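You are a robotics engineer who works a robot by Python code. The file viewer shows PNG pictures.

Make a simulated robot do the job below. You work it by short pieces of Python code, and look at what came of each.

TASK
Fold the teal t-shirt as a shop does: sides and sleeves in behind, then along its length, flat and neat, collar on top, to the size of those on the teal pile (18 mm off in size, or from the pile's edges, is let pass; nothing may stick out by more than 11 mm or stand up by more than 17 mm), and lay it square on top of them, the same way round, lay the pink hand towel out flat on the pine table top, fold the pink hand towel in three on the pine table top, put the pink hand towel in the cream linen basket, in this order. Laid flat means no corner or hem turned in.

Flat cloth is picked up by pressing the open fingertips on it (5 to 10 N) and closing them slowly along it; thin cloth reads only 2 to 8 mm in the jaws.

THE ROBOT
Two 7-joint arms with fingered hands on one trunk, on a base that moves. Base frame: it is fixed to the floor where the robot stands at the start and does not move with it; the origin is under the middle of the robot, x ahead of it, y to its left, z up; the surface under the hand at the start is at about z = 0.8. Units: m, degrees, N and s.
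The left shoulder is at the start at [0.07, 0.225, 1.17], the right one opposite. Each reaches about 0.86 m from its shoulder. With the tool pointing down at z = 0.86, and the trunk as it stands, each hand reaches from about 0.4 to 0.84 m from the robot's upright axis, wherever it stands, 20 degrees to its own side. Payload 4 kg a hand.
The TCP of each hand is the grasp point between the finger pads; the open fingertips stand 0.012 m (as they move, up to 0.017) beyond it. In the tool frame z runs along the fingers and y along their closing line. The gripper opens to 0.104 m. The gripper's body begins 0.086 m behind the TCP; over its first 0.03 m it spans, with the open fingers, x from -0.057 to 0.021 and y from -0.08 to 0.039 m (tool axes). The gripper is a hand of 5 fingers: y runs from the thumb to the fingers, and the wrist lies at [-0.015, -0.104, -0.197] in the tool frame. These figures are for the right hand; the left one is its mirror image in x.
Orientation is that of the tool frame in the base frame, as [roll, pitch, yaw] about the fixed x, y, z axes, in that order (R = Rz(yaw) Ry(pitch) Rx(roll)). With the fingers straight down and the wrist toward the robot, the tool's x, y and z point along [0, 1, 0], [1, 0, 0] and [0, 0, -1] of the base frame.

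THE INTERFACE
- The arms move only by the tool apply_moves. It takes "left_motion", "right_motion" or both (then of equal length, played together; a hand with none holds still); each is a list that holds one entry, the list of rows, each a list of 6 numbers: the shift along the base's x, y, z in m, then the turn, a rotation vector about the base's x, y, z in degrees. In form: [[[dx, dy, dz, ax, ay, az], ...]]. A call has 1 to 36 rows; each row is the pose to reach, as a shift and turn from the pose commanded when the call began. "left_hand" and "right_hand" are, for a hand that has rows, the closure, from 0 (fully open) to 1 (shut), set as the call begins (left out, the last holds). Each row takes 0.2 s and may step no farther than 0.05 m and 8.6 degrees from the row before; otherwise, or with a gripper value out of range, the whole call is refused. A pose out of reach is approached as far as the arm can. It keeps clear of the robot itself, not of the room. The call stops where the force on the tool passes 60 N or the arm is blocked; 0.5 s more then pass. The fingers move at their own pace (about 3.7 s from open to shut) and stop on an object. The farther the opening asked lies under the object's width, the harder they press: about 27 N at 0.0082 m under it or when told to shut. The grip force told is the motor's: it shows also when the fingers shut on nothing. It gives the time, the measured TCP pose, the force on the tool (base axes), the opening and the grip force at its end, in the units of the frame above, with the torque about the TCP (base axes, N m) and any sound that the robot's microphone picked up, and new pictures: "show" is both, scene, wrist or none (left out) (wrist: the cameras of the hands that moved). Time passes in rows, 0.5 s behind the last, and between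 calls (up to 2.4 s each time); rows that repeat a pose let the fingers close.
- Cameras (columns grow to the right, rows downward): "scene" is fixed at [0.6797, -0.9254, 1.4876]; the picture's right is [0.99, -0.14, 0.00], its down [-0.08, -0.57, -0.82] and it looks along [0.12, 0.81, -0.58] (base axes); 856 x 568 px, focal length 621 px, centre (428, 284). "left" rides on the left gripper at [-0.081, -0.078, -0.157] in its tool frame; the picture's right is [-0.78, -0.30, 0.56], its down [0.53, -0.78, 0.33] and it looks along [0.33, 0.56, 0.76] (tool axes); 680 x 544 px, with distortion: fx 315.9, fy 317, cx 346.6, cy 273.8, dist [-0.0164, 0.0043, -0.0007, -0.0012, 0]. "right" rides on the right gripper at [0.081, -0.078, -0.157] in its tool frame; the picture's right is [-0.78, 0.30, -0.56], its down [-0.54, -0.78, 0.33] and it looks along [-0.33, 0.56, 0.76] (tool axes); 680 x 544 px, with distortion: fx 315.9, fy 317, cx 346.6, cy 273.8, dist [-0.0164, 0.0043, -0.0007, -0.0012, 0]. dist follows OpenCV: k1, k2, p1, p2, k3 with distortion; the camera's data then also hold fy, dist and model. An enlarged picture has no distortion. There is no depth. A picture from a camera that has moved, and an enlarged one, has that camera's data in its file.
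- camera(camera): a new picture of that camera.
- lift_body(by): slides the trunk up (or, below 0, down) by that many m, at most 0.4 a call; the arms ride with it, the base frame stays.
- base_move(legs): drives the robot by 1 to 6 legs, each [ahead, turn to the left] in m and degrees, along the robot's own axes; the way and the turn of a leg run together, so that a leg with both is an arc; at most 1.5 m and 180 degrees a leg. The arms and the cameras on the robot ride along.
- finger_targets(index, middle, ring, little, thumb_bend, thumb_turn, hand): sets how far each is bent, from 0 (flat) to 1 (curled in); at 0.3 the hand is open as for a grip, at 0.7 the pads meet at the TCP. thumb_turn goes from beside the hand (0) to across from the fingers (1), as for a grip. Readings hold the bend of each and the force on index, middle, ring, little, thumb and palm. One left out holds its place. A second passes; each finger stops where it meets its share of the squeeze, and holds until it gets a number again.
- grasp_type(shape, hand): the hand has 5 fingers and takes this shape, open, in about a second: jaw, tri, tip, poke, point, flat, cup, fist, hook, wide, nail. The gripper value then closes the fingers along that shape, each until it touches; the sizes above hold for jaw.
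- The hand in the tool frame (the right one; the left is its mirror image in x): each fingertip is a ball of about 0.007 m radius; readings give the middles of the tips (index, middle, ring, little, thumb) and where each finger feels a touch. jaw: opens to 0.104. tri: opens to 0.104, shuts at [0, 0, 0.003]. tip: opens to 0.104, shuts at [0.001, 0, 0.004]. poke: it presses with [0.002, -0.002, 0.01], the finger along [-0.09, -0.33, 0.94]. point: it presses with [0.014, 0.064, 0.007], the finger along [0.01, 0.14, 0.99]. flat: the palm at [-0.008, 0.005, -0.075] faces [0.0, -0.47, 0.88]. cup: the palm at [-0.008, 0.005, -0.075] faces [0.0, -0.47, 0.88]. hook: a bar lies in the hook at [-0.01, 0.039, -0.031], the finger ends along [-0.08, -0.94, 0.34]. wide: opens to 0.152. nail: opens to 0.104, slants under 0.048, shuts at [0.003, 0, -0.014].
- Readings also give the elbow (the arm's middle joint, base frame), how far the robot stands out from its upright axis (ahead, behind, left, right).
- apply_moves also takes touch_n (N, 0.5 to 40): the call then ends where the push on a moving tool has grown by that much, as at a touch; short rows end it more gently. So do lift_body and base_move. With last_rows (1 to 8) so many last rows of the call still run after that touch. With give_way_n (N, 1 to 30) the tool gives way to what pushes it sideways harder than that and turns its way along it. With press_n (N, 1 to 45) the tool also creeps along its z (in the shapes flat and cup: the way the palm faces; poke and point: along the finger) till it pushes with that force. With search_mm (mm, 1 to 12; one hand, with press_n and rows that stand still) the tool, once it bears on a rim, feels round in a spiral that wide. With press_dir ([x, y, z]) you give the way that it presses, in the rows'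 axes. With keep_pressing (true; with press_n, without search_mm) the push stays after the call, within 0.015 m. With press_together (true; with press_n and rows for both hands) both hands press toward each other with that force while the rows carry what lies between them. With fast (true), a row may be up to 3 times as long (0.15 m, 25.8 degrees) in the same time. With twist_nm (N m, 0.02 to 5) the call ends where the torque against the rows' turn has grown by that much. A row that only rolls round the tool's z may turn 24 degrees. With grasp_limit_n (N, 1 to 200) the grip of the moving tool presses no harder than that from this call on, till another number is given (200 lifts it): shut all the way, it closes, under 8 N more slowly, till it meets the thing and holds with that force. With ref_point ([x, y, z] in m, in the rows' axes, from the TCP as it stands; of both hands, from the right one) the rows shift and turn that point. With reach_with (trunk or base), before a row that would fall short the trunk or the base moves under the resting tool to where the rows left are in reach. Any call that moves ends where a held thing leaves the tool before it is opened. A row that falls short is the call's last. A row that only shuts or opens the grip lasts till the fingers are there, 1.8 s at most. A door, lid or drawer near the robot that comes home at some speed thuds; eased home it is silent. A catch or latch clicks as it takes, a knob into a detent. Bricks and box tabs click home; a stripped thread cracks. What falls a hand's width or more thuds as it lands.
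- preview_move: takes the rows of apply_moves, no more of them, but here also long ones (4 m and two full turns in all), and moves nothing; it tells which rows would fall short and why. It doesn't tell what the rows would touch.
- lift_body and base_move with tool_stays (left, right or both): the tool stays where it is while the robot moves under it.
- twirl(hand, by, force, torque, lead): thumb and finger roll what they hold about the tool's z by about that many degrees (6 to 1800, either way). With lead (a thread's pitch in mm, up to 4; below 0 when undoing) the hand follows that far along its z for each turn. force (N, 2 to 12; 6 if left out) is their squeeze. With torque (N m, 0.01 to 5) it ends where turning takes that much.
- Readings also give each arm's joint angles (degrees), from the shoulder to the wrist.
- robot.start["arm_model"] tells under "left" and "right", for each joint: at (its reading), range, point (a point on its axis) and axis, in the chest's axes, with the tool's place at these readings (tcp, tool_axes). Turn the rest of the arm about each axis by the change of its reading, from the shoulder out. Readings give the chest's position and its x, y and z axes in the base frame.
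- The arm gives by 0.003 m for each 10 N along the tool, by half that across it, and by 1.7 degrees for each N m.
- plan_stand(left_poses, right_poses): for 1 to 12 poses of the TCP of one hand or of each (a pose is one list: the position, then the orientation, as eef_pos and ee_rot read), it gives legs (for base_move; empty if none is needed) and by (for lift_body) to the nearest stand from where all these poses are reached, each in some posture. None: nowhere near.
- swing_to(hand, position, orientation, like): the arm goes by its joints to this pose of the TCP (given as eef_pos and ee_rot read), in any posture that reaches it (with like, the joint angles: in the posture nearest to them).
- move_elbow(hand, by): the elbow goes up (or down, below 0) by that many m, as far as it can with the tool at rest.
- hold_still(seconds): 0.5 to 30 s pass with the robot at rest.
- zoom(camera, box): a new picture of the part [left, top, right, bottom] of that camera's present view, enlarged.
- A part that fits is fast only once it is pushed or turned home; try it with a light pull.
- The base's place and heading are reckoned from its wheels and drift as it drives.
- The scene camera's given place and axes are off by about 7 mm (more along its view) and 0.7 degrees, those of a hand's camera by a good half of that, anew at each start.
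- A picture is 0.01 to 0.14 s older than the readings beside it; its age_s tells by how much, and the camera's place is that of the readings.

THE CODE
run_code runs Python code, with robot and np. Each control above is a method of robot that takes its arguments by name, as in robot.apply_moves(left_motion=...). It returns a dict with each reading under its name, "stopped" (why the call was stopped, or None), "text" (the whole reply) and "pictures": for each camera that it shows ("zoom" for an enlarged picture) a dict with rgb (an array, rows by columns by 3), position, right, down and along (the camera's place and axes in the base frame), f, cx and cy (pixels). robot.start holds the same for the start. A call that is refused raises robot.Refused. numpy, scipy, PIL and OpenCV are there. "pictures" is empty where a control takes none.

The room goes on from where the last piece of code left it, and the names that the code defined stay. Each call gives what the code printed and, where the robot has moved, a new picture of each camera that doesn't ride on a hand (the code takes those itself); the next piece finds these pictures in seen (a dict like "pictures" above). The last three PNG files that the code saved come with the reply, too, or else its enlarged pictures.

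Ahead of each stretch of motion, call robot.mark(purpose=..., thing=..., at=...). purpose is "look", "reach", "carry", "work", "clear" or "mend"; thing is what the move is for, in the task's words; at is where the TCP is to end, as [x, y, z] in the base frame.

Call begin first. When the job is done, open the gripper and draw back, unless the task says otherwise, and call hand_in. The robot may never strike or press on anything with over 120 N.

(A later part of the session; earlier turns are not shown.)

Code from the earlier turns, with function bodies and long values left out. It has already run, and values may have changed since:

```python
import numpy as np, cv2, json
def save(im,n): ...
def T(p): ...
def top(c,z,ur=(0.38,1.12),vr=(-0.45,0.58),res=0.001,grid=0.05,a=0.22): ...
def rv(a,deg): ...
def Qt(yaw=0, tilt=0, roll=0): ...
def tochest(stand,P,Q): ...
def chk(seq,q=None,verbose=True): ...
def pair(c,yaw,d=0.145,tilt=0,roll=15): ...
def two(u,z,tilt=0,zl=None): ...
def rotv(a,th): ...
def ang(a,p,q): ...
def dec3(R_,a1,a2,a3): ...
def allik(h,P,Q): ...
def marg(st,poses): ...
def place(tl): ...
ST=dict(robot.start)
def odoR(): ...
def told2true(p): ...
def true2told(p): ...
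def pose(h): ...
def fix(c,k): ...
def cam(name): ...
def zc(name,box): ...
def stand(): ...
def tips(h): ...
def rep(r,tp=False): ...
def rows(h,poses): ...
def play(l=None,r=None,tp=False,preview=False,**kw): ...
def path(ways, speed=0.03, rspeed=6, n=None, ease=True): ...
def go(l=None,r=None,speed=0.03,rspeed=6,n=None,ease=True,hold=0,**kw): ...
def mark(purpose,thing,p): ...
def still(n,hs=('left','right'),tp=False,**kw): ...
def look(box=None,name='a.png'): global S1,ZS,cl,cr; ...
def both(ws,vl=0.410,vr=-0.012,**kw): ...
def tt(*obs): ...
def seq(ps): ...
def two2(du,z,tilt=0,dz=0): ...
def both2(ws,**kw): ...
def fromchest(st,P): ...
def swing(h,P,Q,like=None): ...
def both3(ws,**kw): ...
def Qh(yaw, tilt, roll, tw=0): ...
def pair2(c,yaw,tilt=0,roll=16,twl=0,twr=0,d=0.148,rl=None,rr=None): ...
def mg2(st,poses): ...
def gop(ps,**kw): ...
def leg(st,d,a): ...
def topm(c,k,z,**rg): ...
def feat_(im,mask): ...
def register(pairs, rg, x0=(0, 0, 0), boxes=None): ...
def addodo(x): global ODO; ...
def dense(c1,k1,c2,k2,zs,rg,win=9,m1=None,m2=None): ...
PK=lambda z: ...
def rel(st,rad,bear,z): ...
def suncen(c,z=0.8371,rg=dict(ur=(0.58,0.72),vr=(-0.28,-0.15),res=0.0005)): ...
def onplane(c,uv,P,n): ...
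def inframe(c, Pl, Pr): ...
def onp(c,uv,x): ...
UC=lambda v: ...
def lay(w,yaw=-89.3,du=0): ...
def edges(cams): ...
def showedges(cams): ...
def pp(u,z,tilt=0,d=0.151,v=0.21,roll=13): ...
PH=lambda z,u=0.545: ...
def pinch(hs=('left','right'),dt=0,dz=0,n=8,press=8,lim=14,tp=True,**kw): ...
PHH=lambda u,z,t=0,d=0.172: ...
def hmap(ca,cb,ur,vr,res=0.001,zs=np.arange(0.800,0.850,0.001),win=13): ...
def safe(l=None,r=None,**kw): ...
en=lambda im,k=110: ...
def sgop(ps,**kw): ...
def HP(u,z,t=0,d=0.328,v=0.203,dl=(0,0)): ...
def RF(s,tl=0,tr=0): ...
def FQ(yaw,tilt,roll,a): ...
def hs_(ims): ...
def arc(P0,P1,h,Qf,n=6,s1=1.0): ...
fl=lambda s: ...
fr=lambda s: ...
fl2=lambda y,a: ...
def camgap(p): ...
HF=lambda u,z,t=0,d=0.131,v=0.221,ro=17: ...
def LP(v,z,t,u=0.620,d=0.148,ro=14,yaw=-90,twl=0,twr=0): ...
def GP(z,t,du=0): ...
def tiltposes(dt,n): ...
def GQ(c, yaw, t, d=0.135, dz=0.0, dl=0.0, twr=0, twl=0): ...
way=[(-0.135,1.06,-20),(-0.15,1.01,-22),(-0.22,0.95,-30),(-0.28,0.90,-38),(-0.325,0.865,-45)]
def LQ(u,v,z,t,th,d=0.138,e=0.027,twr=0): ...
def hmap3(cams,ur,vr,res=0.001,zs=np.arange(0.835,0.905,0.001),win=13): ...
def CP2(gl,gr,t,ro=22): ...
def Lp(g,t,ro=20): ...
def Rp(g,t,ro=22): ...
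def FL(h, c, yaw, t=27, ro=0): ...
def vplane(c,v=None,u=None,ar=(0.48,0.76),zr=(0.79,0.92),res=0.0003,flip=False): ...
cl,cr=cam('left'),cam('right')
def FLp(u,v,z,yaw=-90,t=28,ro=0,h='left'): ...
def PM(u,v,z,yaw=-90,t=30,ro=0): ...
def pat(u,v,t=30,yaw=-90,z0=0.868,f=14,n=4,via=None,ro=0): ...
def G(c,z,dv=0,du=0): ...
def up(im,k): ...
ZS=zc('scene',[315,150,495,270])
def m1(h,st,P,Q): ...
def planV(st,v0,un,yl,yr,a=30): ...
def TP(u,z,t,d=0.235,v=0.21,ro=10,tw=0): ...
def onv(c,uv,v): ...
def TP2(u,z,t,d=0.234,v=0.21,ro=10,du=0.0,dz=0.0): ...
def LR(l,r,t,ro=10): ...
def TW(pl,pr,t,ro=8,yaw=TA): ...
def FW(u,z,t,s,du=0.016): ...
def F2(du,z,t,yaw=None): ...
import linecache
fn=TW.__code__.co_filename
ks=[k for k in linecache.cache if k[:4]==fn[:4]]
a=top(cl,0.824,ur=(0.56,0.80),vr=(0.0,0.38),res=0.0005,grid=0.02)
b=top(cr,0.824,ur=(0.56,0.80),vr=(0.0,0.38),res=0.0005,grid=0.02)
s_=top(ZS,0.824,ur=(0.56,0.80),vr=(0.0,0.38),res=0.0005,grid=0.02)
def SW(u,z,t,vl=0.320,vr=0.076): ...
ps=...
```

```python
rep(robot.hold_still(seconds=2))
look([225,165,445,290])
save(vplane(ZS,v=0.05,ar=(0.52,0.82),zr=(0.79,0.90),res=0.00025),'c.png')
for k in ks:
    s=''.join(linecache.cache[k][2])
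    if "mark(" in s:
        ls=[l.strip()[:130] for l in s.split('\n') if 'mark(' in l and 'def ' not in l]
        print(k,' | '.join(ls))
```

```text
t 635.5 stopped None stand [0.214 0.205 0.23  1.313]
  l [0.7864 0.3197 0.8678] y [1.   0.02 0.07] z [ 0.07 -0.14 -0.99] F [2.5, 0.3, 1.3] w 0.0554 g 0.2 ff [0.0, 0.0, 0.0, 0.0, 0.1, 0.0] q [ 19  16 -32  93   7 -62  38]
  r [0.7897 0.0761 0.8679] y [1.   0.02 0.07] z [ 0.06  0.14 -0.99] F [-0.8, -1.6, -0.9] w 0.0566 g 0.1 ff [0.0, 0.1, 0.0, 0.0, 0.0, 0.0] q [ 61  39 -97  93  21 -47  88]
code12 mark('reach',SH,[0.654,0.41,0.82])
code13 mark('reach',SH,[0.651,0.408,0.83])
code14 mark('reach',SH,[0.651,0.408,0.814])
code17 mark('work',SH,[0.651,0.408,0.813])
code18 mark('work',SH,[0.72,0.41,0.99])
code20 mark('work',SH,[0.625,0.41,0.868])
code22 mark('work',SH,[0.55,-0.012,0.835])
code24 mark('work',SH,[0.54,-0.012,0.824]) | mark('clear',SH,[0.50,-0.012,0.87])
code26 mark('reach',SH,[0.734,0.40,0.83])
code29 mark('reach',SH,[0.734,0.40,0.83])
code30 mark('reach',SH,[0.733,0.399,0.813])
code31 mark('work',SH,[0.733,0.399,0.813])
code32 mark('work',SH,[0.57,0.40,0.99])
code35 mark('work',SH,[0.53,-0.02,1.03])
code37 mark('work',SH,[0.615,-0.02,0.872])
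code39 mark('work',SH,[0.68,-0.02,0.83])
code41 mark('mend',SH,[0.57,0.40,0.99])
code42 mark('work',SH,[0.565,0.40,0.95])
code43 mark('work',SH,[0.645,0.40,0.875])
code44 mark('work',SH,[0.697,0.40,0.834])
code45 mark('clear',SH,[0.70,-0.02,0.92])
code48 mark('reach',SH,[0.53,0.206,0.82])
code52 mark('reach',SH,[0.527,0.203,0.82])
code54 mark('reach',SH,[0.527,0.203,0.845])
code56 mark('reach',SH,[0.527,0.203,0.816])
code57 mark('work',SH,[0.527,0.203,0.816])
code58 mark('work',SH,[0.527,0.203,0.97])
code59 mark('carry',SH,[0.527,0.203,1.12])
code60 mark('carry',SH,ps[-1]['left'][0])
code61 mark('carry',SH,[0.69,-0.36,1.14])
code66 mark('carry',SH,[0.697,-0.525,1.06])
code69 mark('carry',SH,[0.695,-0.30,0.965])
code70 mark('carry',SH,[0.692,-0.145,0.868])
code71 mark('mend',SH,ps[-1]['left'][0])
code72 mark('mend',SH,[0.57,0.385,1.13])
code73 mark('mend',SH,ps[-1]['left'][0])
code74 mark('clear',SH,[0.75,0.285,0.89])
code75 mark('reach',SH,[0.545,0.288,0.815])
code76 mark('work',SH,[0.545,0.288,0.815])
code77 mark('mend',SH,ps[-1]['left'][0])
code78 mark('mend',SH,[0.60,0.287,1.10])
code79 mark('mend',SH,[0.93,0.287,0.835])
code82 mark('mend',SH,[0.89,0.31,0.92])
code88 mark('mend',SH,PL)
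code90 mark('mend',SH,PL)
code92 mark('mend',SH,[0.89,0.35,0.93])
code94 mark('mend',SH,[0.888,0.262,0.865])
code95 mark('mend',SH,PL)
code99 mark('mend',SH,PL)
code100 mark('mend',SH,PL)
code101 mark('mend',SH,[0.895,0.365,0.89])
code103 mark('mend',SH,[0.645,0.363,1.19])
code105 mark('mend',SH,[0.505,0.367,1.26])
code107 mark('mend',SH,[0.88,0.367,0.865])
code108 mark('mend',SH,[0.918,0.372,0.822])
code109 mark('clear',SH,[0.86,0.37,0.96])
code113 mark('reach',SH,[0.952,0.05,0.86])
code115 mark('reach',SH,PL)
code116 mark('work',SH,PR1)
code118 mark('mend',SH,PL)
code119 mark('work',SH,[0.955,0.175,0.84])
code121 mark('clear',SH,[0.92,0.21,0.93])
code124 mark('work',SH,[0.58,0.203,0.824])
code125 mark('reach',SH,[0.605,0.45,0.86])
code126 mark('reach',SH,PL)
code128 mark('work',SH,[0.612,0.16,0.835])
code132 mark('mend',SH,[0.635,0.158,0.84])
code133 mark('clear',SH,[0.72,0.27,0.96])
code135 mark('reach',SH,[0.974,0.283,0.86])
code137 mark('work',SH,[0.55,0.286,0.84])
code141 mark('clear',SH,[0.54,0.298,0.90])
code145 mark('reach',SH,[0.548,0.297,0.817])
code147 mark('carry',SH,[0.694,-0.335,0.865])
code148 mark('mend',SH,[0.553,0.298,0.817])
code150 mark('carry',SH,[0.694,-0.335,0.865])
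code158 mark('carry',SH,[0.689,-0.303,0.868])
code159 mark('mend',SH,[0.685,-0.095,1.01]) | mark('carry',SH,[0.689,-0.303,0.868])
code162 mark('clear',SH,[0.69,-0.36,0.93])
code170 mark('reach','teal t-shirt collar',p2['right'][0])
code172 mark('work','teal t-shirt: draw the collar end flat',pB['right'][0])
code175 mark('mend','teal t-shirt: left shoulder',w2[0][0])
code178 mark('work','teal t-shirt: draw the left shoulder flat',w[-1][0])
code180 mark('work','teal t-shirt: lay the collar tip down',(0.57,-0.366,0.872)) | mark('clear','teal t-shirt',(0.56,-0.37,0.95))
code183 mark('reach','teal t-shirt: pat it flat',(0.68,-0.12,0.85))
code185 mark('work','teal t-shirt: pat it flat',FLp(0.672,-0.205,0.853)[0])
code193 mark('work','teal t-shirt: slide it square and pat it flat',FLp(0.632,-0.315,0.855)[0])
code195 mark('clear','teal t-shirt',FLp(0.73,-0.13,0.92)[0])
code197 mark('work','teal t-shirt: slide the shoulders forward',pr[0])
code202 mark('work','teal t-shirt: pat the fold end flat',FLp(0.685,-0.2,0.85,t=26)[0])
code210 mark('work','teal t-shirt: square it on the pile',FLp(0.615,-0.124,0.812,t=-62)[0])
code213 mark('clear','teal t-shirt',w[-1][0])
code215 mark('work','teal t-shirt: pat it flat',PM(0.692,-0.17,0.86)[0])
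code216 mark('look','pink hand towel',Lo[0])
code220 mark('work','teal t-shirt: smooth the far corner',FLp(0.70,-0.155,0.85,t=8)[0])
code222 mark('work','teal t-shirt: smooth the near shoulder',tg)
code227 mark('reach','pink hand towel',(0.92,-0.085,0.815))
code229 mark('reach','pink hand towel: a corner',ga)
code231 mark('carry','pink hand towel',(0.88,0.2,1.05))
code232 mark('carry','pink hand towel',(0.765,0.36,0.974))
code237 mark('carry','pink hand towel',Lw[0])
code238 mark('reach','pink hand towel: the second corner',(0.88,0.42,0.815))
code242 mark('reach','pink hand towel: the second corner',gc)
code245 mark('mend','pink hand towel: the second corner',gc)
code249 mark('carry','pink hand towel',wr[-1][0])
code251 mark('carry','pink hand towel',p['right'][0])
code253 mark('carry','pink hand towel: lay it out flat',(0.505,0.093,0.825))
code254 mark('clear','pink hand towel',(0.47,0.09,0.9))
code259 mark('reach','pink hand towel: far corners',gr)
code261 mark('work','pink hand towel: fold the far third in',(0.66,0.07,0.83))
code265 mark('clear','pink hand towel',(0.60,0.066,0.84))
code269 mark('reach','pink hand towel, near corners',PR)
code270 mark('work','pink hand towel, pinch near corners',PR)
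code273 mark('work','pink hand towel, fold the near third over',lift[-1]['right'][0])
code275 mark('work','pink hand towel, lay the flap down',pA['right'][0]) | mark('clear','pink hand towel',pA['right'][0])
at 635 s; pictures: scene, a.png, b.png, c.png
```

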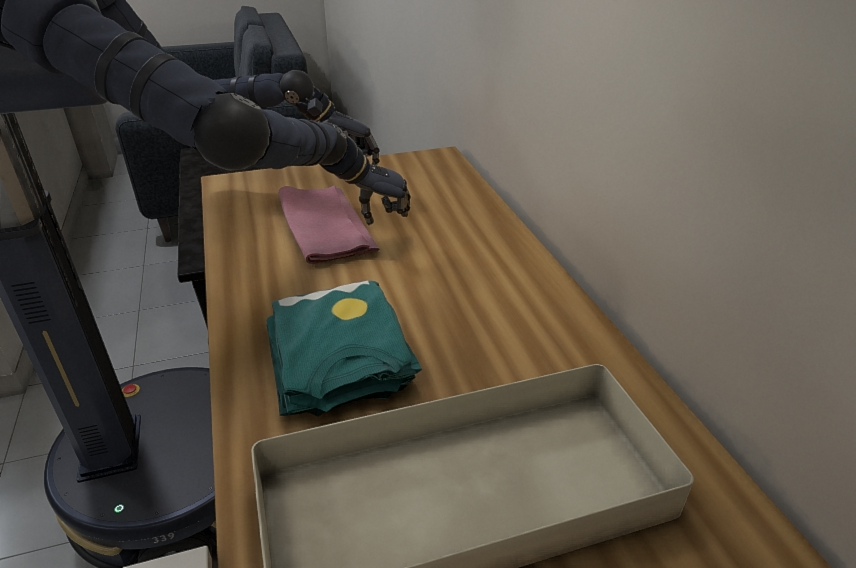

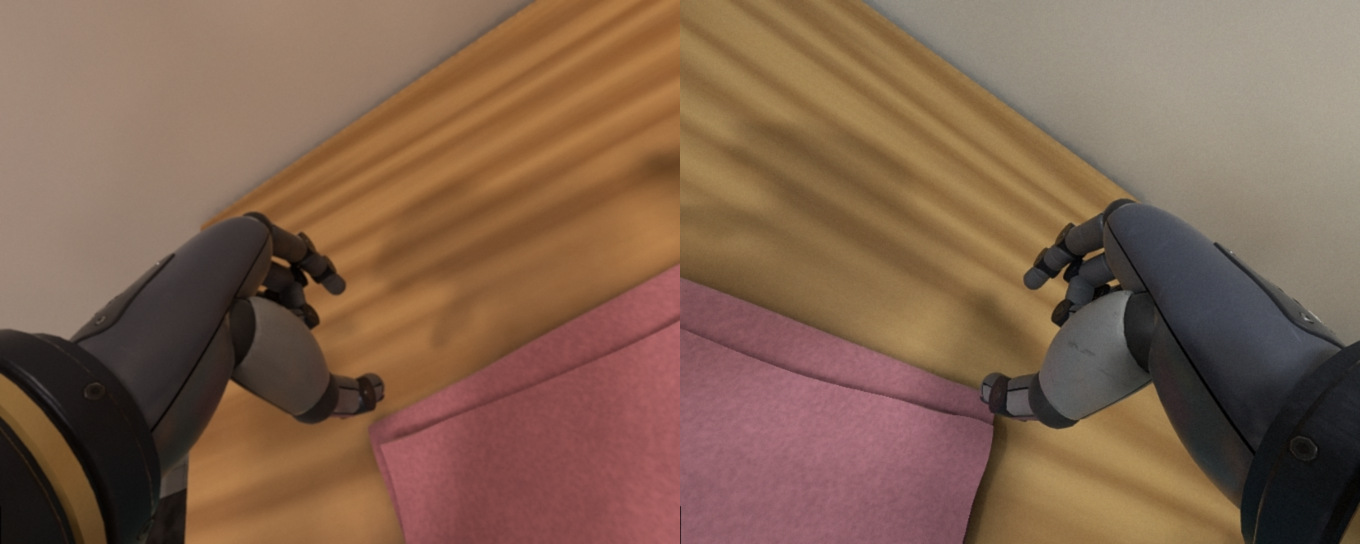

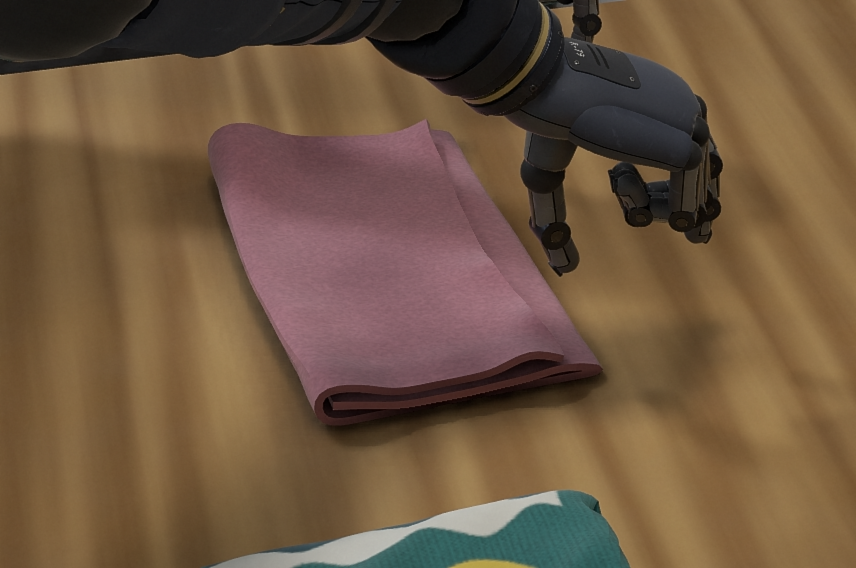

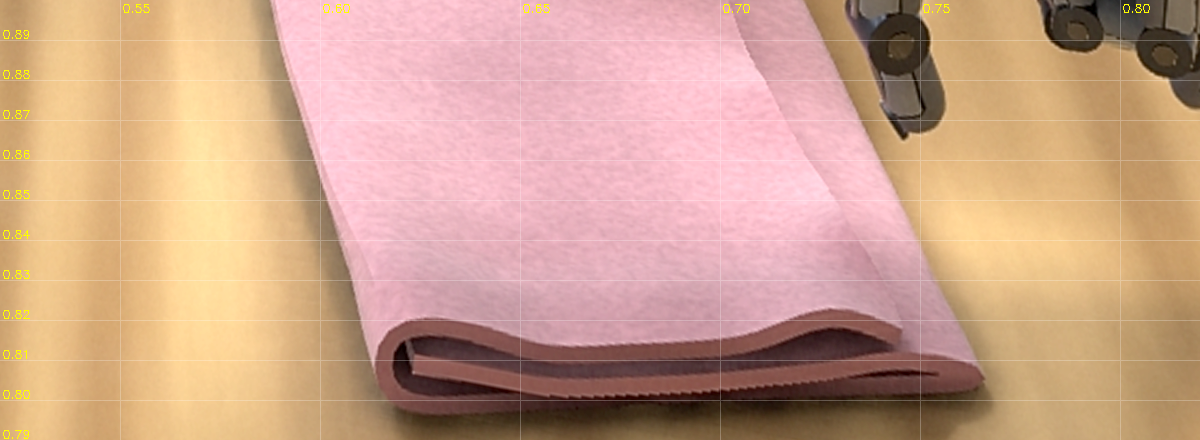

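```python
print('loop L',onv(ZS,(238,123),0.340),'mid L',onv(ZS,(340,137),0.340),'tip L',onv(ZS,(427,121),0.340),'crest1 L',onv(ZS,(448,131),0.340))
print('loop R',onv(ZS,(345,385),0.046),'mid R',onv(ZS,(430,384),0.046),'tip R',onv(ZS,(530,352),0.046), 'bottom',onv(ZS,(335,426),0.046))
a=top(cl,0.814,ur=(0.56,0.80),vr=(0.0,0.38),res=0.0005,grid=0.02)
b=top(cr,0.814,ur=(0.56,0.80),vr=(0.0,0.38),res=0.0005,grid=0.02)
s_=top(ZS,0.814,ur=(0.56,0.80),vr=(0.0,0.38),res=0.0005,grid=0.02)
save(np.vstack([np.hstack([a,b]),np.hstack([s_,s_*0])]),'a.png')
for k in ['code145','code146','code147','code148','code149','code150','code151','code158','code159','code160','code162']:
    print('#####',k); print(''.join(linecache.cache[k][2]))
```

```text
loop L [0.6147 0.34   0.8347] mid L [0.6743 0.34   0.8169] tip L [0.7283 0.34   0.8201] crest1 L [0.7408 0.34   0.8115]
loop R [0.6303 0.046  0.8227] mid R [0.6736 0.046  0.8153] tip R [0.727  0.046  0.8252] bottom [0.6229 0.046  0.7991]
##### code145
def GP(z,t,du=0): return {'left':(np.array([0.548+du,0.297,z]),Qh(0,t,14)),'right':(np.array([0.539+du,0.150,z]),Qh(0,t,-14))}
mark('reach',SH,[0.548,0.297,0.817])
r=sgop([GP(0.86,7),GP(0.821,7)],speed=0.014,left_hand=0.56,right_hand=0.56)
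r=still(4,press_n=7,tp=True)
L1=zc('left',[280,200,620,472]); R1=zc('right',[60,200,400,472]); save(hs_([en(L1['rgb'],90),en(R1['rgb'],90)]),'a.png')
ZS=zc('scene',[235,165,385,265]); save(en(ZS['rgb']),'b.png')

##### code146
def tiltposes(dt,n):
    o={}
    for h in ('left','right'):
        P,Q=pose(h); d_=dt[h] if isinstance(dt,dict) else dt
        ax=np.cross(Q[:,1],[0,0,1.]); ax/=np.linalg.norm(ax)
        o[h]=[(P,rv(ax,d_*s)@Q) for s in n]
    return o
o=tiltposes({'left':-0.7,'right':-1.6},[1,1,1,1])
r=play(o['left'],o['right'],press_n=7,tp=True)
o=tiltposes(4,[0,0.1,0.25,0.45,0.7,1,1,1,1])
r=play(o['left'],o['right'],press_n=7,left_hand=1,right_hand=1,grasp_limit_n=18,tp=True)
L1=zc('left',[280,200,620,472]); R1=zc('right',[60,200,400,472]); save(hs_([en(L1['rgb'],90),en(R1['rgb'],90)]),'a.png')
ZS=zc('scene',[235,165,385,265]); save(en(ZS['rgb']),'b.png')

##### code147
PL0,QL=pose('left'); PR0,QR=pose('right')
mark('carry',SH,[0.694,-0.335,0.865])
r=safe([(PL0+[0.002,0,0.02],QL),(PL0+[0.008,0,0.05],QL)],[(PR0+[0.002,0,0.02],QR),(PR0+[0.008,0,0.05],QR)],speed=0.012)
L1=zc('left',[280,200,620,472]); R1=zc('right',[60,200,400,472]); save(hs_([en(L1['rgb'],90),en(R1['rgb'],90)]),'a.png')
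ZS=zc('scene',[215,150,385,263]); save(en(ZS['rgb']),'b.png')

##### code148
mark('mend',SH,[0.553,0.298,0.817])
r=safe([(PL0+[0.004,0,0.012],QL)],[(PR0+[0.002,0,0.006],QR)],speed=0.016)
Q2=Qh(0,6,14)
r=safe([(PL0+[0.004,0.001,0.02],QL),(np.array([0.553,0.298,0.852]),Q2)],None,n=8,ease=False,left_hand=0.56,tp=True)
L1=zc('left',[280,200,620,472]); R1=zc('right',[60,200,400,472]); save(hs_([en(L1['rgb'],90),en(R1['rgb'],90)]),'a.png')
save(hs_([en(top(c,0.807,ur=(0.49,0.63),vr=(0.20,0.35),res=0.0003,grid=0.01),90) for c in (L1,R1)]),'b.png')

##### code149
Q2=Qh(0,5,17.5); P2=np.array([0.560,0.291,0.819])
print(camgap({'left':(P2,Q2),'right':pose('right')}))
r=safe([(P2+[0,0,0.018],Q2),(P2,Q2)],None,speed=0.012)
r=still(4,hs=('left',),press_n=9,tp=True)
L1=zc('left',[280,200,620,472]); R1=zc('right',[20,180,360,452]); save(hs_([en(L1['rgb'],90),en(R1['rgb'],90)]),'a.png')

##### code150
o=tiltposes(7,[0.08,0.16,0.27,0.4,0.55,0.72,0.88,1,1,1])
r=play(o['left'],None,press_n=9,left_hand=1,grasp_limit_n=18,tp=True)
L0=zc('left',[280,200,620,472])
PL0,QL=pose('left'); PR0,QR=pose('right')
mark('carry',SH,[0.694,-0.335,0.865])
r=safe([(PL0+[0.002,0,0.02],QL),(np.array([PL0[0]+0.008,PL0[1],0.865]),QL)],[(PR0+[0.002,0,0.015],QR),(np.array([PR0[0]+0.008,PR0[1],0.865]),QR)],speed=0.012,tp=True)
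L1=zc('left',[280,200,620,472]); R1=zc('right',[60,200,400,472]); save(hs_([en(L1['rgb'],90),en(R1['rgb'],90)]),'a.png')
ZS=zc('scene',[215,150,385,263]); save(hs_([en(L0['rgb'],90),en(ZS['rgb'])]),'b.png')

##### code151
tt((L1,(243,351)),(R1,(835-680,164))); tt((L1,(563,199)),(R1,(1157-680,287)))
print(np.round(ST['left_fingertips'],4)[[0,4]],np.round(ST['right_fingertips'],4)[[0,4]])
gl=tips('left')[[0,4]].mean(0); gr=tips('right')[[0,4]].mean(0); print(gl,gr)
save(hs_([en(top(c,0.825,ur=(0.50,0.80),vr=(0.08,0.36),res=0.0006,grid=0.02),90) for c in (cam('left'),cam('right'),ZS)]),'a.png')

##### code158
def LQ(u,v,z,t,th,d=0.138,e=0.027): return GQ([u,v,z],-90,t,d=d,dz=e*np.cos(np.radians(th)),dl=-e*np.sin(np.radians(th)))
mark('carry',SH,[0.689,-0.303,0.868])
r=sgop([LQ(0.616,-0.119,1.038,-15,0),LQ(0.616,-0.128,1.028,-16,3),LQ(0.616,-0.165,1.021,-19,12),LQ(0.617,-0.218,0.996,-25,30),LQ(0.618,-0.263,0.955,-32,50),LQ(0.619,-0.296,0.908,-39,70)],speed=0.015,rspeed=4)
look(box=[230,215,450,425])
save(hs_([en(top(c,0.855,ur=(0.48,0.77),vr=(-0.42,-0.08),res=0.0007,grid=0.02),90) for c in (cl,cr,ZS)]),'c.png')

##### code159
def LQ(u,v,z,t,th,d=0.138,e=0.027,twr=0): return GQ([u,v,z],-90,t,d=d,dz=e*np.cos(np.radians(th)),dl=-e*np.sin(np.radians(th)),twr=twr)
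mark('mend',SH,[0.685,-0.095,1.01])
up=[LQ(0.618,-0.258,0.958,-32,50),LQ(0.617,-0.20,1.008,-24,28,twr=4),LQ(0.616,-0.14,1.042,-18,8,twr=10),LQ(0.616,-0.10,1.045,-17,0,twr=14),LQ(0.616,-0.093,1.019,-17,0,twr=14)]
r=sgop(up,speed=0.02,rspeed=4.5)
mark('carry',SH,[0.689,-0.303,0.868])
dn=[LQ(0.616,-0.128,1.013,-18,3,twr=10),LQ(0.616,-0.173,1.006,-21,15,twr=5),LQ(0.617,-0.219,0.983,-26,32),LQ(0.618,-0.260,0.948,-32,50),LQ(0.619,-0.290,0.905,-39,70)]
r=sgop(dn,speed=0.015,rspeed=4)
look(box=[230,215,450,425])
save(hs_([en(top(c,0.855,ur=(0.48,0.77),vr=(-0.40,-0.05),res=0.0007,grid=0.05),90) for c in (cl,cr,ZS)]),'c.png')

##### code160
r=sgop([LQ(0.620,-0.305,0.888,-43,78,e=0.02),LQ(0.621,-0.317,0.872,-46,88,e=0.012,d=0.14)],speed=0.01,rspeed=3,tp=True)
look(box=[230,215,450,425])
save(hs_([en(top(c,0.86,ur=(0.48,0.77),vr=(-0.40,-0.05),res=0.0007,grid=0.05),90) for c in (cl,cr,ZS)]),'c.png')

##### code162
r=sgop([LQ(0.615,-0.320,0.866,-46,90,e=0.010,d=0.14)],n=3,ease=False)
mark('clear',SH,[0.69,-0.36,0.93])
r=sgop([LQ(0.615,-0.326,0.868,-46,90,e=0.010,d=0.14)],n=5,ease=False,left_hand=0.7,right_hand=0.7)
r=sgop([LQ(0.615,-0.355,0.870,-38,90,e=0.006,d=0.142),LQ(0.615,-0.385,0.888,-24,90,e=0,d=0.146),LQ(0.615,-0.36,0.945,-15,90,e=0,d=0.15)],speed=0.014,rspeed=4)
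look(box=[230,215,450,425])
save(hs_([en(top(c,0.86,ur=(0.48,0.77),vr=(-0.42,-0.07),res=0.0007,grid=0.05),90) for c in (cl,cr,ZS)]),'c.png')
at 635 s; pictures: a.png
```

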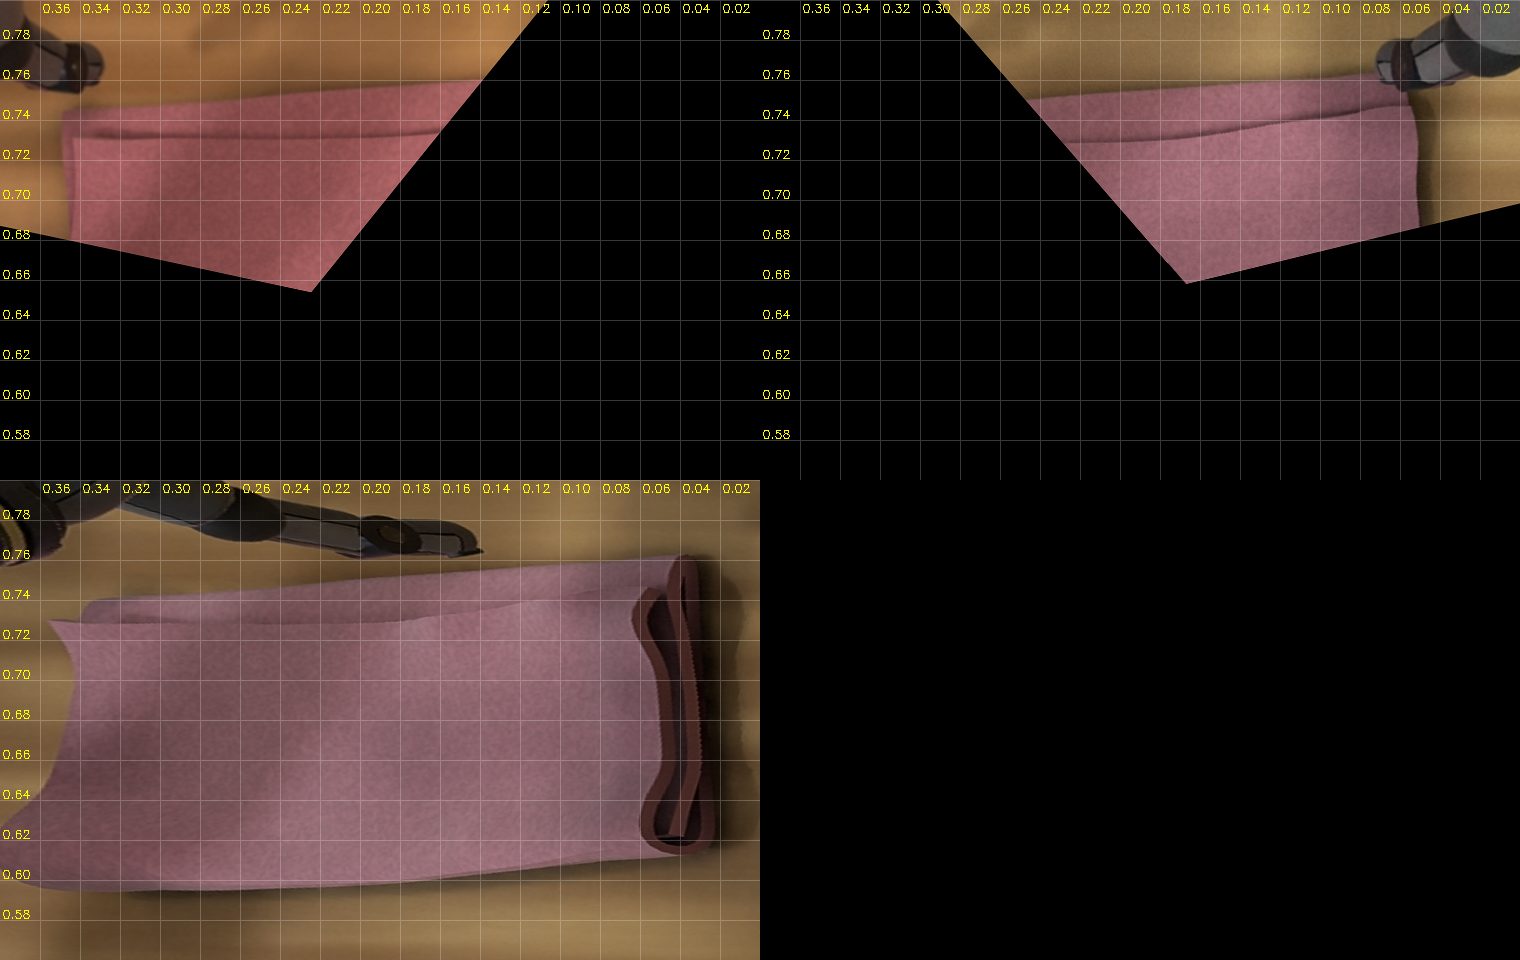

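```python
st=stand()
for yaw in (0,-30,-50,-70,-87):
    print(yaw,[m1('left',st,*FLp(0.635,0.285,0.82,yaw=yaw,t=t)) for t in (8,15,22)])
def BK(v,z,t,uc=0.715,d=0.235,ro=8,yaw=-90,twr=0):
    x=rv([0,0,1],yaw)@np.array([0,1,0.]); c=np.array([uc,v,z])
    return {'left':(c+x*d/2,Qh(yaw,t,ro)),'right':(c-x*d/2,Qh(yaw,t,-ro,twr))}
way=[(-0.50,1.06,-5),(-0.50,0.96,-10),(-0.56,0.92,-18),(-0.60,0.87,-25),(-0.615,0.85,-25),(-0.62,0.96,-15)]
for uc in (0.68,0.72):
  for s in [(0.21,-0.10,-50),(0.21,-0.15,-45),(0.21,-0.15,-55),(0.21,-0.2,-45),(0.21,-0.2,-54),(0.21,-0.2,-62),(0.21,-0.25,-50)]:
    for zc_ in (1.31,1.2):
        print(uc,s,zc_,[tuple(mg2(s+(zc_,),BK(*w,uc=uc))) for w in way])
```

```text
Traceback (most recent call last):
  File "code284", line 4, in <module>
    print(yaw,[m1('left',st,*FLp(0.635,0.285,0.82,yaw=yaw,t=t)) for t in (8,15,22)])
               ~~^^^^^^^^^^^^^^^^^^^^^^^^^^^^^^^^^^^^^^^^^^^^^^
  File "code235", line 2, in m1
    a=allik(h,*tochest(st,np.array(P,float),Q)); return -99 if a is None else int(round(a[0].max()))
  File "code10", line 28, in allik
    Rs=rotv(w/Ln,SW)@fr(w,np.array([0,0,-1.]))@fr(w0,pt[3]-pt[1]).T
       ~~~~^^^^^^^^^
  File "code10", line 4, in rotv
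    return np.eye(3)+np.sin(th)*K+(1-np.cos(th))*(K@K)
                     ~~~~~~^^^^
TypeError: loop of ufunc does not support argument 0 of type function which has no callable sin method
at 635 s; pictures: none, as the robot has not moved
```

```python
src=''.join(linecache.cache['code10'][2])
ln=[l for l in src.split('\n') if 'SW=' in l]; print(ln)
exec([l for l in ln if not l.startswith(' ')][0])
st=stand()
for yaw in (0,-30,-50,-70,-87):
    print(yaw,[m1('left',st,*FLp(0.635,0.285,0.82,yaw=yaw,t=t)) for t in (8,15,22)])
def BK(v,z,t,uc=0.715,d=0.235,ro=8,yaw=-90,twr=0):
    x=rv([0,0,1],yaw)@np.array([0,1,0.]); c=np.array([uc,v,z])
    return {'left':(c+x*d/2,Qh(yaw,t,ro)),'right':(c-x*d/2,Qh(yaw,t,-ro,twr))}
way=[(-0.50,1.06,-5),(-0.50,0.96,-10),(-0.56,0.92,-18),(-0.60,0.87,-25),(-0.615,0.85,-25),(-0.62,0.96,-15)]
for uc in (0.68,0.72):
  for s_ in [(0.21,-0.10,-50),(0.21,-0.15,-45),(0.21,-0.15,-55),(0.21,-0.2,-45),(0.21,-0.2,-54),(0.21,-0.2,-62),(0.21,-0.25,-50)]:
    for zc_ in (1.31,1.2):
        print(uc,s_,zc_,[tuple(mg2(s_+(zc_,),BK(*w,uc=uc))) for w in way])
```

```text
['SW=np.radians(np.arange(0,360,6))']
0 [31, 36, 42]
-30 [28, 33, 39]
-50 [34, 39, 45]
-70 [44, 50, 57]
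-87 [57, 59, 54]
0.68 (0.21, -0.1, -50) 1.31 [(43, 30), (30, 32), (-99, 39), (-99, 38), (-99, 36), (-99, 41)]
0.68 (0.21, -0.1, -50) 1.2 [(42, 30), (38, 32), (-99, 38), (-99, 42), (-99, 42), (-99, 38)]
0.68 (0.21, -0.15, -45) 1.31 [(49, 27), (38, 29), (-99, 39), (-99, 45), (-99, 44), (-99, 39)]
0.68 (0.21, -0.15, -45) 1.2 [(48, 31), (45, 30), (-99, 36), (-99, 40), (-99, 43), (-99, 37)]
0.68 (0.21, -0.15, -55) 1.31 [(59, 22), (52, 24), (18, 30), (-99, 30), (-99, 29), (-99, 33)]
0.68 (0.21, -0.15, -55) 1.2 [(50, 22), (53, 24), (32, 31), (-99, 34), (-99, 34), (5, 34)]
0.68 (0.21, -0.2, -45) 1.31 [(58, 20), (51, 23), (17, 36), (-99, 43), (-99, 43), (-99, 38)]
0.68 (0.21, -0.2, -45) 1.2 [(49, 26), (52, 24), (31, 35), (-99, 40), (-99, 41), (3, 35)]
0.68 (0.21, -0.2, -54) 1.31 [(59, 18), (61, 20), (37, 29), (-99, 31), (-99, 30), (23, 32)]
0.68 (0.21, -0.2, -54) 1.2 [(50, 18), (53, 20), (46, 29), (17, 33), (-4, 34), (32, 32)]
0.68 (0.21, -0.2, -62) 1.31 [(53, 10), (60, 12), (48, 18), (16, 19), (-99, 18), (38, 21)]
0.68 (0.21, -0.2, -62) 1.2 [(46, 10), (53, 12), (51, 20), (35, 22), (27, 22), (45, 22)]
0.68 (0.21, -0.25, -50) 1.31 [(56, 15), (61, 18), (45, 28), (9, 34), (-99, 34), (35, 32)]
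0.68 (0.21, -0.25, -50) 1.2 [(50, 16), (53, 18), (50, 28), (31, 35), (22, 36), (42, 33)]
0.72 (0.21, -0.1, -50) 1.31 [(29, 26), (9, 28), (-99, 32), (-99, 29), (-99, 25), (-99, 34)]
0.72 (0.21, -0.1, -50) 1.2 [(28, 26), (22, 28), (-99, 34), (-99, 34), (-99, 34), (-99, 35)]
0.72 (0.21, -0.15, -45) 1.31 [(36, 26), (21, 29), (-99, 37), (-99, 38), (-99, 37), (-99, 39)]
0.72 (0.21, -0.15, -45) 1.2 [(35, 27), (31, 29), (-99, 37), (-99, 41), (-99, 41), (-99, 38)]
0.72 (0.21, -0.15, -55) 1.31 [(51, 17), (40, 18), (-99, 23), (-99, 21), (-99, 19), (-99, 25)]
0.72 (0.21, -0.15, -55) 1.2 [(48, 17), (47, 19), (13, 25), (-99, 26), (-99, 26), (-99, 27)]
0.72 (0.21, -0.2, -45) 1.31 [(49, 22), (38, 24), (-99, 33), (-99, 36), (-99, 36), (-99, 36)]
0.72 (0.21, -0.2, -45) 1.2 [(47, 22), (45, 24), (9, 33), (-99, 39), (-99, 39), (-99, 35)]
0.72 (0.21, -0.2, -54) 1.31 [(57, 13), (51, 15), (20, 22), (-99, 23), (-99, 22), (-99, 25)]
0.72 (0.21, -0.2, -54) 1.2 [(48, 13), (51, 15), (33, 23), (-99, 27), (-99, 27), (13, 26)]
0.72 (0.21, -0.2, -62) 1.31 [(57, 4), (59, 6), (36, 11), (-99, 10), (-99, 8), (23, 13)]
0.72 (0.21, -0.2, -62) 1.2 [(46, 4), (51, 6), (45, 13), (18, 14), (2, 14), (32, 15)]
0.72 (0.21, -0.25, -50) 1.31 [(56, 12), (55, 14), (31, 23), (-99, 27), (-99, 27), (17, 27)]
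0.72 (0.21, -0.25, -50) 1.2 [(48, 12), (51, 14), (42, 24), (11, 30), (-99, 30), (27, 28)]
at 635 s; pictures: none, as the robot has not moved
```

```python
way=[(-0.58,1.06,0),(-0.615,0.98,4),(-0.63,0.94,8),(-0.57,0.90,15),(-0.51,0.85,18),(-0.49,0.96,10)]
for uc in (0.68,):
  for s_ in [(0.21,-0.10,-50),(0.21,-0.10,-58),(0.21,-0.15,-45),(0.21,-0.15,-52),(0.21,-0.15,-60),(0.21,-0.2,-38),(0.21,-0.2,-45),(0.21,-0.2,-54),(0.21,-0.25,-40)]:
    for zc_ in (1.31,1.2):
        print(uc,s_,zc_,[tuple(mg2(s_+(zc_,),BK(*w,uc=uc,d=0.2))) for w in way])
S1=cam('scene'); ZB=zc('scene',[240,330,720,568]); save(ZB['rgb'],'a.png')
save(np.hstack([top(S1,z,ur=(0.44,1.02),vr=(-0.72,-0.40),res=0.0007,grid=0.02) for z in (0.871,0.804)]),'b.png')
```

```text
0.68 (0.21, -0.1, -50) 1.31 [(26, 32), (-99, 33), (-99, 33), (20, 25), (30, 20), (53, 20)]
0.68 (0.21, -0.1, -50) 1.2 [(26, 33), (14, 33), (8, 31), (40, 25), (51, 17), (61, 20)]
0.68 (0.21, -0.1, -58) 1.31 [(41, 25), (25, 24), (14, 23), (36, 18), (41, 12), (62, 15)]
0.68 (0.21, -0.1, -58) 1.2 [(41, 24), (34, 26), (31, 26), (51, 19), (60, 13), (59, 15)]
0.68 (0.21, -0.15, -45) 1.31 [(35, 29), (17, 30), (-99, 30), (29, 22), (36, 18), (57, 17)]
0.68 (0.21, -0.15, -45) 1.2 [(35, 29), (28, 28), (24, 28), (46, 22), (55, 14), (64, 18)]
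0.68 (0.21, -0.15, -52) 1.31 [(47, 27), (33, 28), (25, 28), (41, 20), (45, 15), (64, 13)]
0.68 (0.21, -0.15, -52) 1.2 [(47, 27), (41, 28), (38, 27), (56, 18), (63, 11), (57, 14)]
0.68 (0.21, -0.15, -60) 1.31 [(57, 19), (46, 20), (39, 19), (51, 13), (53, 5), (57, 9)]
0.68 (0.21, -0.15, -60) 1.2 [(55, 19), (53, 21), (50, 21), (64, 14), (59, 8), (50, 8)]
0.68 (0.21, -0.2, -38) 1.31 [(39, 24), (23, 24), (10, 23), (32, 17), (37, 15), (58, 11)]
0.68 (0.21, -0.2, -38) 1.2 [(39, 28), (32, 26), (29, 24), (48, 15), (56, 9), (63, 12)]
0.68 (0.21, -0.2, -45) 1.31 [(50, 28), (38, 27), (30, 26), (44, 18), (46, 13), (63, 12)]
0.68 (0.21, -0.2, -45) 1.2 [(50, 29), (45, 28), (42, 26), (58, 18), (64, 9), (56, 13)]
0.68 (0.21, -0.2, -54) 1.31 [(61, 21), (51, 23), (45, 22), (55, 14), (55, 9), (55, 8)]
0.68 (0.21, -0.2, -54) 1.2 [(55, 22), (57, 22), (55, 22), (62, 12), (57, 5), (48, 7)]
0.68 (0.21, -0.25, -40) 1.31 [(55, 21), (44, 20), (37, 20), (48, 14), (49, 11), (61, 9)]
0.68 (0.21, -0.25, -40) 1.2 [(54, 28), (51, 23), (48, 21), (61, 12), (63, 7), (53, 9)]
at 635 s; pictures: a.png, b.png
```

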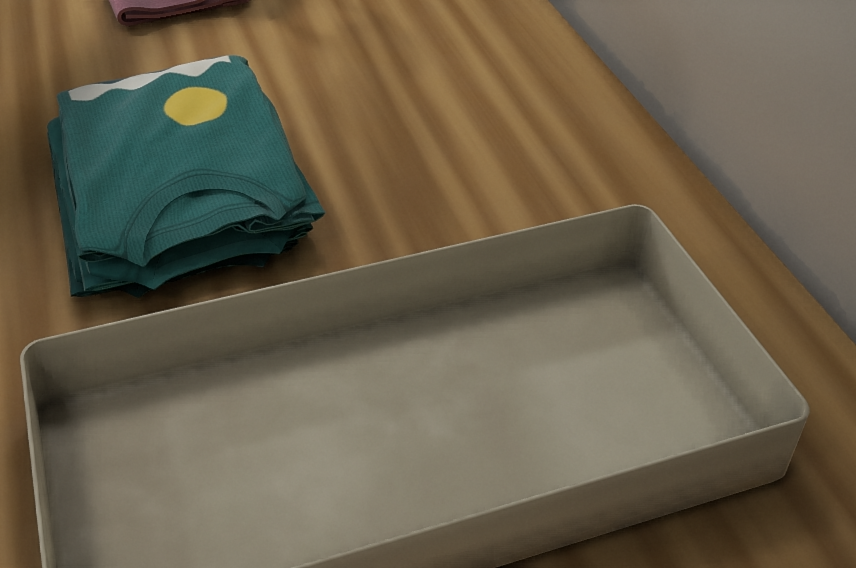

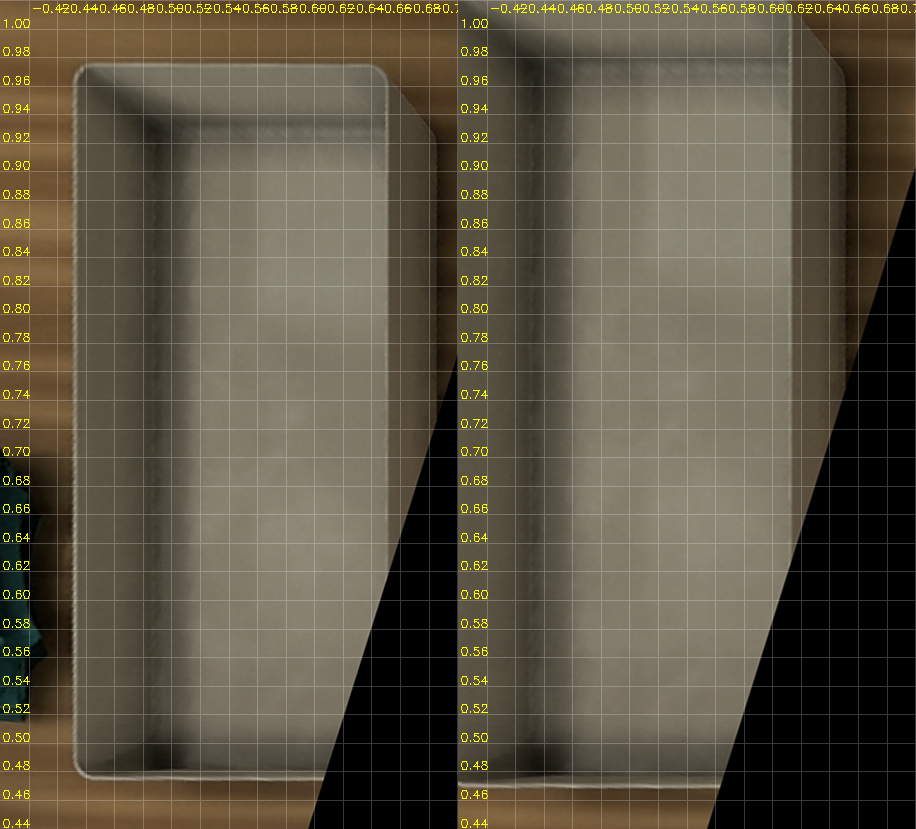

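```python
mark('reach','pink hand towel: press the crease flat',FLp(0.64,0.31,0.83,yaw=0,t=18)[0])
rep(robot.grasp_type(shape='flat',hand='left'))
ft=np.array(ST['left_fingertips']); print(ft)
for yaw,t,ro in ((0,18,0),(0,18,5),(-10,20,3)):
    P,Q=FLp(0.645,0.31,0.822,yaw=yaw,t=t,ro=ro); print(yaw,t,ro,np.round(P,3),np.round(P+ft@Q.T,3).tolist(),'palm',np.round(P+Q@[0.008,0.005,-0.075],3),m1('left',stand(),P,Q))
```

```text
t 636.4 stopped None stand [0.214 0.205 0.23  1.313]
  l [0.7865 0.3197 0.8678] y [1.   0.02 0.07] z [ 0.07 -0.14 -0.99] F [2.7, 0.3, 1.3] w 0.096 g 0.2 ff [0.1, 0.0, 0.1, 0.0, 0.0, 0.0] q [ 19  16 -32  93   7 -62  38]
  r [0.7898 0.0762 0.8679] y [1.   0.02 0.07] z [ 0.06  0.14 -0.99] F [-0.8, -1.4, -0.9] w 0.0566 g 0.0 ff [0.0, 0.0, 0.1, 0.0, 0.0, 0.0] q [ 61  39 -97  93  21 -47  88]
[[-0.0112  0.0919 -0.0202]
 [ 0.0108  0.1046 -0.0175]
 [ 0.0319  0.0925 -0.0175]
 [ 0.0564  0.0666 -0.0293]
 [-0.046   0.0544 -0.0457]]
0 18 0 [0.551 0.299 0.777] [[0.632, 0.288, 0.825], [0.645, 0.31, 0.826], [0.633, 0.331, 0.823], [0.605, 0.355, 0.826], [0.588, 0.253, 0.838]] palm [0.532 0.307 0.85 ] 37
0 18 5 [0.551 0.297 0.778] [[0.631, 0.288, 0.827], [0.645, 0.31, 0.826], [0.634, 0.331, 0.821], [0.606, 0.356, 0.822], [0.587, 0.255, 0.842]] palm [0.532 0.312 0.85 ] 36
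-10 20 3 [0.552 0.314 0.775] [[0.628, 0.29, 0.826], [0.645, 0.31, 0.826], [0.638, 0.332, 0.821], [0.615, 0.362, 0.822], [0.578, 0.265, 0.838]] palm [0.533 0.33  0.846] 36
at 636 s; pictures: scene
```

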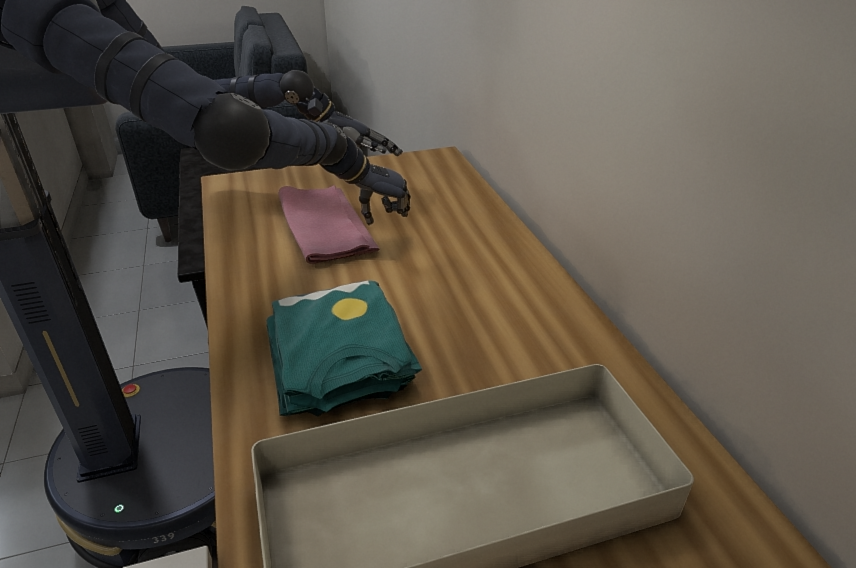

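```python
pp=lambda z,t=20,u=0.637: FLp(u,0.308,z,yaw=0,t=t,ro=-2)
mark('work','pink hand towel: press the crease flat',pp(0.818)[0])
QR=Qh(3,3,-8)
safe(l=[pp(0.875,14,0.74),pp(0.855,19,0.65),pp(0.823)],r=[(np.array([0.715,0.085,0.885]),QR),(np.array([0.645,0.094,0.885]),QR),(np.array([0.625,0.097,0.878]),QR)],speed=0.028)
still(5,hs=('left',),press_n=12,press_dir=[0,0,-1],tp=True)
safe(l=[pp(0.845),pp(0.885,14,0.68)],speed=0.022)
look([225,165,445,290])
print('loop L',onv(ZS,(238,123),0.340))
```

```text
t 639.4 stopped None stand [0.214 0.205 0.23  1.312]
  l [0.5444 0.2976 0.7749] y [0.94 0.   0.34] z [ 0.34  0.03 -0.94] F [3.8, 2.1, 1.7] w 0.096 g 0.0 ff [0.0, 0.0, 0.1, 0.0, 0.0, 0.0] q [-22  19 -44 106 -59 -50  75]
  r [0.6258 0.0972 0.878 ] y [1.   0.05 0.06] z [ 0.05  0.14 -0.99] F [0.2, -0.2, -0.9] w 0.0566 g 0.0 ff [0.0, 0.0, 0.0, 0.0, 0.1, 0.1] q [  52   47 -101  122    3  -67   99]
  > left joints allow a turn about the tool's z of: [310.0, -50.0]
  > right joints allow a turn about the tool's z of: [90.0, -340.0]
t 640.9 stopped None stand [0.214 0.205 0.23  1.312]
  l [0.545  0.2973 0.7635] y [0.94 0.   0.35] z [ 0.34  0.04 -0.94] F [3.2, 0.5, 5.1] w 0.0 g 0.0 ff [0.0, 0.0, 0.0, 0.1, 0.0, 0.0] q [-21  18 -44 103 -61 -48  78]
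    tips [[0.6274, 0.2845, 0.82], [0.6361, 0.3074, 0.8188], [0.6275, 0.328, 0.8219], [0.6019, 0.3506, 0.827], [0.5821, 0.2553, 0.8256]]
  r [0.6246 0.0972 0.8779] y [1.   0.05 0.06] z [ 0.05  0.14 -0.99] F [0.6, 0.0, -1.0] w 0.0566 g 0.1 ff [0.1, 0.0, 0.0, 0.0, 0.0, 0.1] q [  52   47 -101  122    3  -67   99]
    tips [[0.6604, 0.0992, 0.8759], [0.6199, 0.0814, 0.9236], [0.6165, 0.0646, 0.9296], [0.6142, 0.052, 0.9339], [0.5882, 0.0962, 0.873]]
  > left joints allow a turn about the tool's z of: [310.0, -50.0]
t 642.7 stopped None stand [0.214 0.205 0.23  1.312]
  l [0.5818 0.2976 0.8449] y [0.97 0.   0.24] z [ 0.24  0.03 -0.97] F [2.0, 0.8, 2.3] w 0.0 g 0.0 ff [0.0, 0.0, 0.1, 0.1, 0.0, 0.0] q [-15  19 -42 119 -37 -63  54]
  r [0.6248 0.0971 0.8778] y [1.   0.05 0.06] z [ 0.05  0.14 -0.99] F [0.6, 0.1, -1.3] w 0.0566 g 0.0 ff [0.0, 0.0, 0.0, 0.0, 0.0, 0.0] q [  52   47 -101  123    3  -67   99]
  > left joints allow a turn about the tool's z of: [310.0, -50.0]
loop L [0.6147 0.34   0.8347]
at 643 s; pictures: scene, a.png, b.png
```

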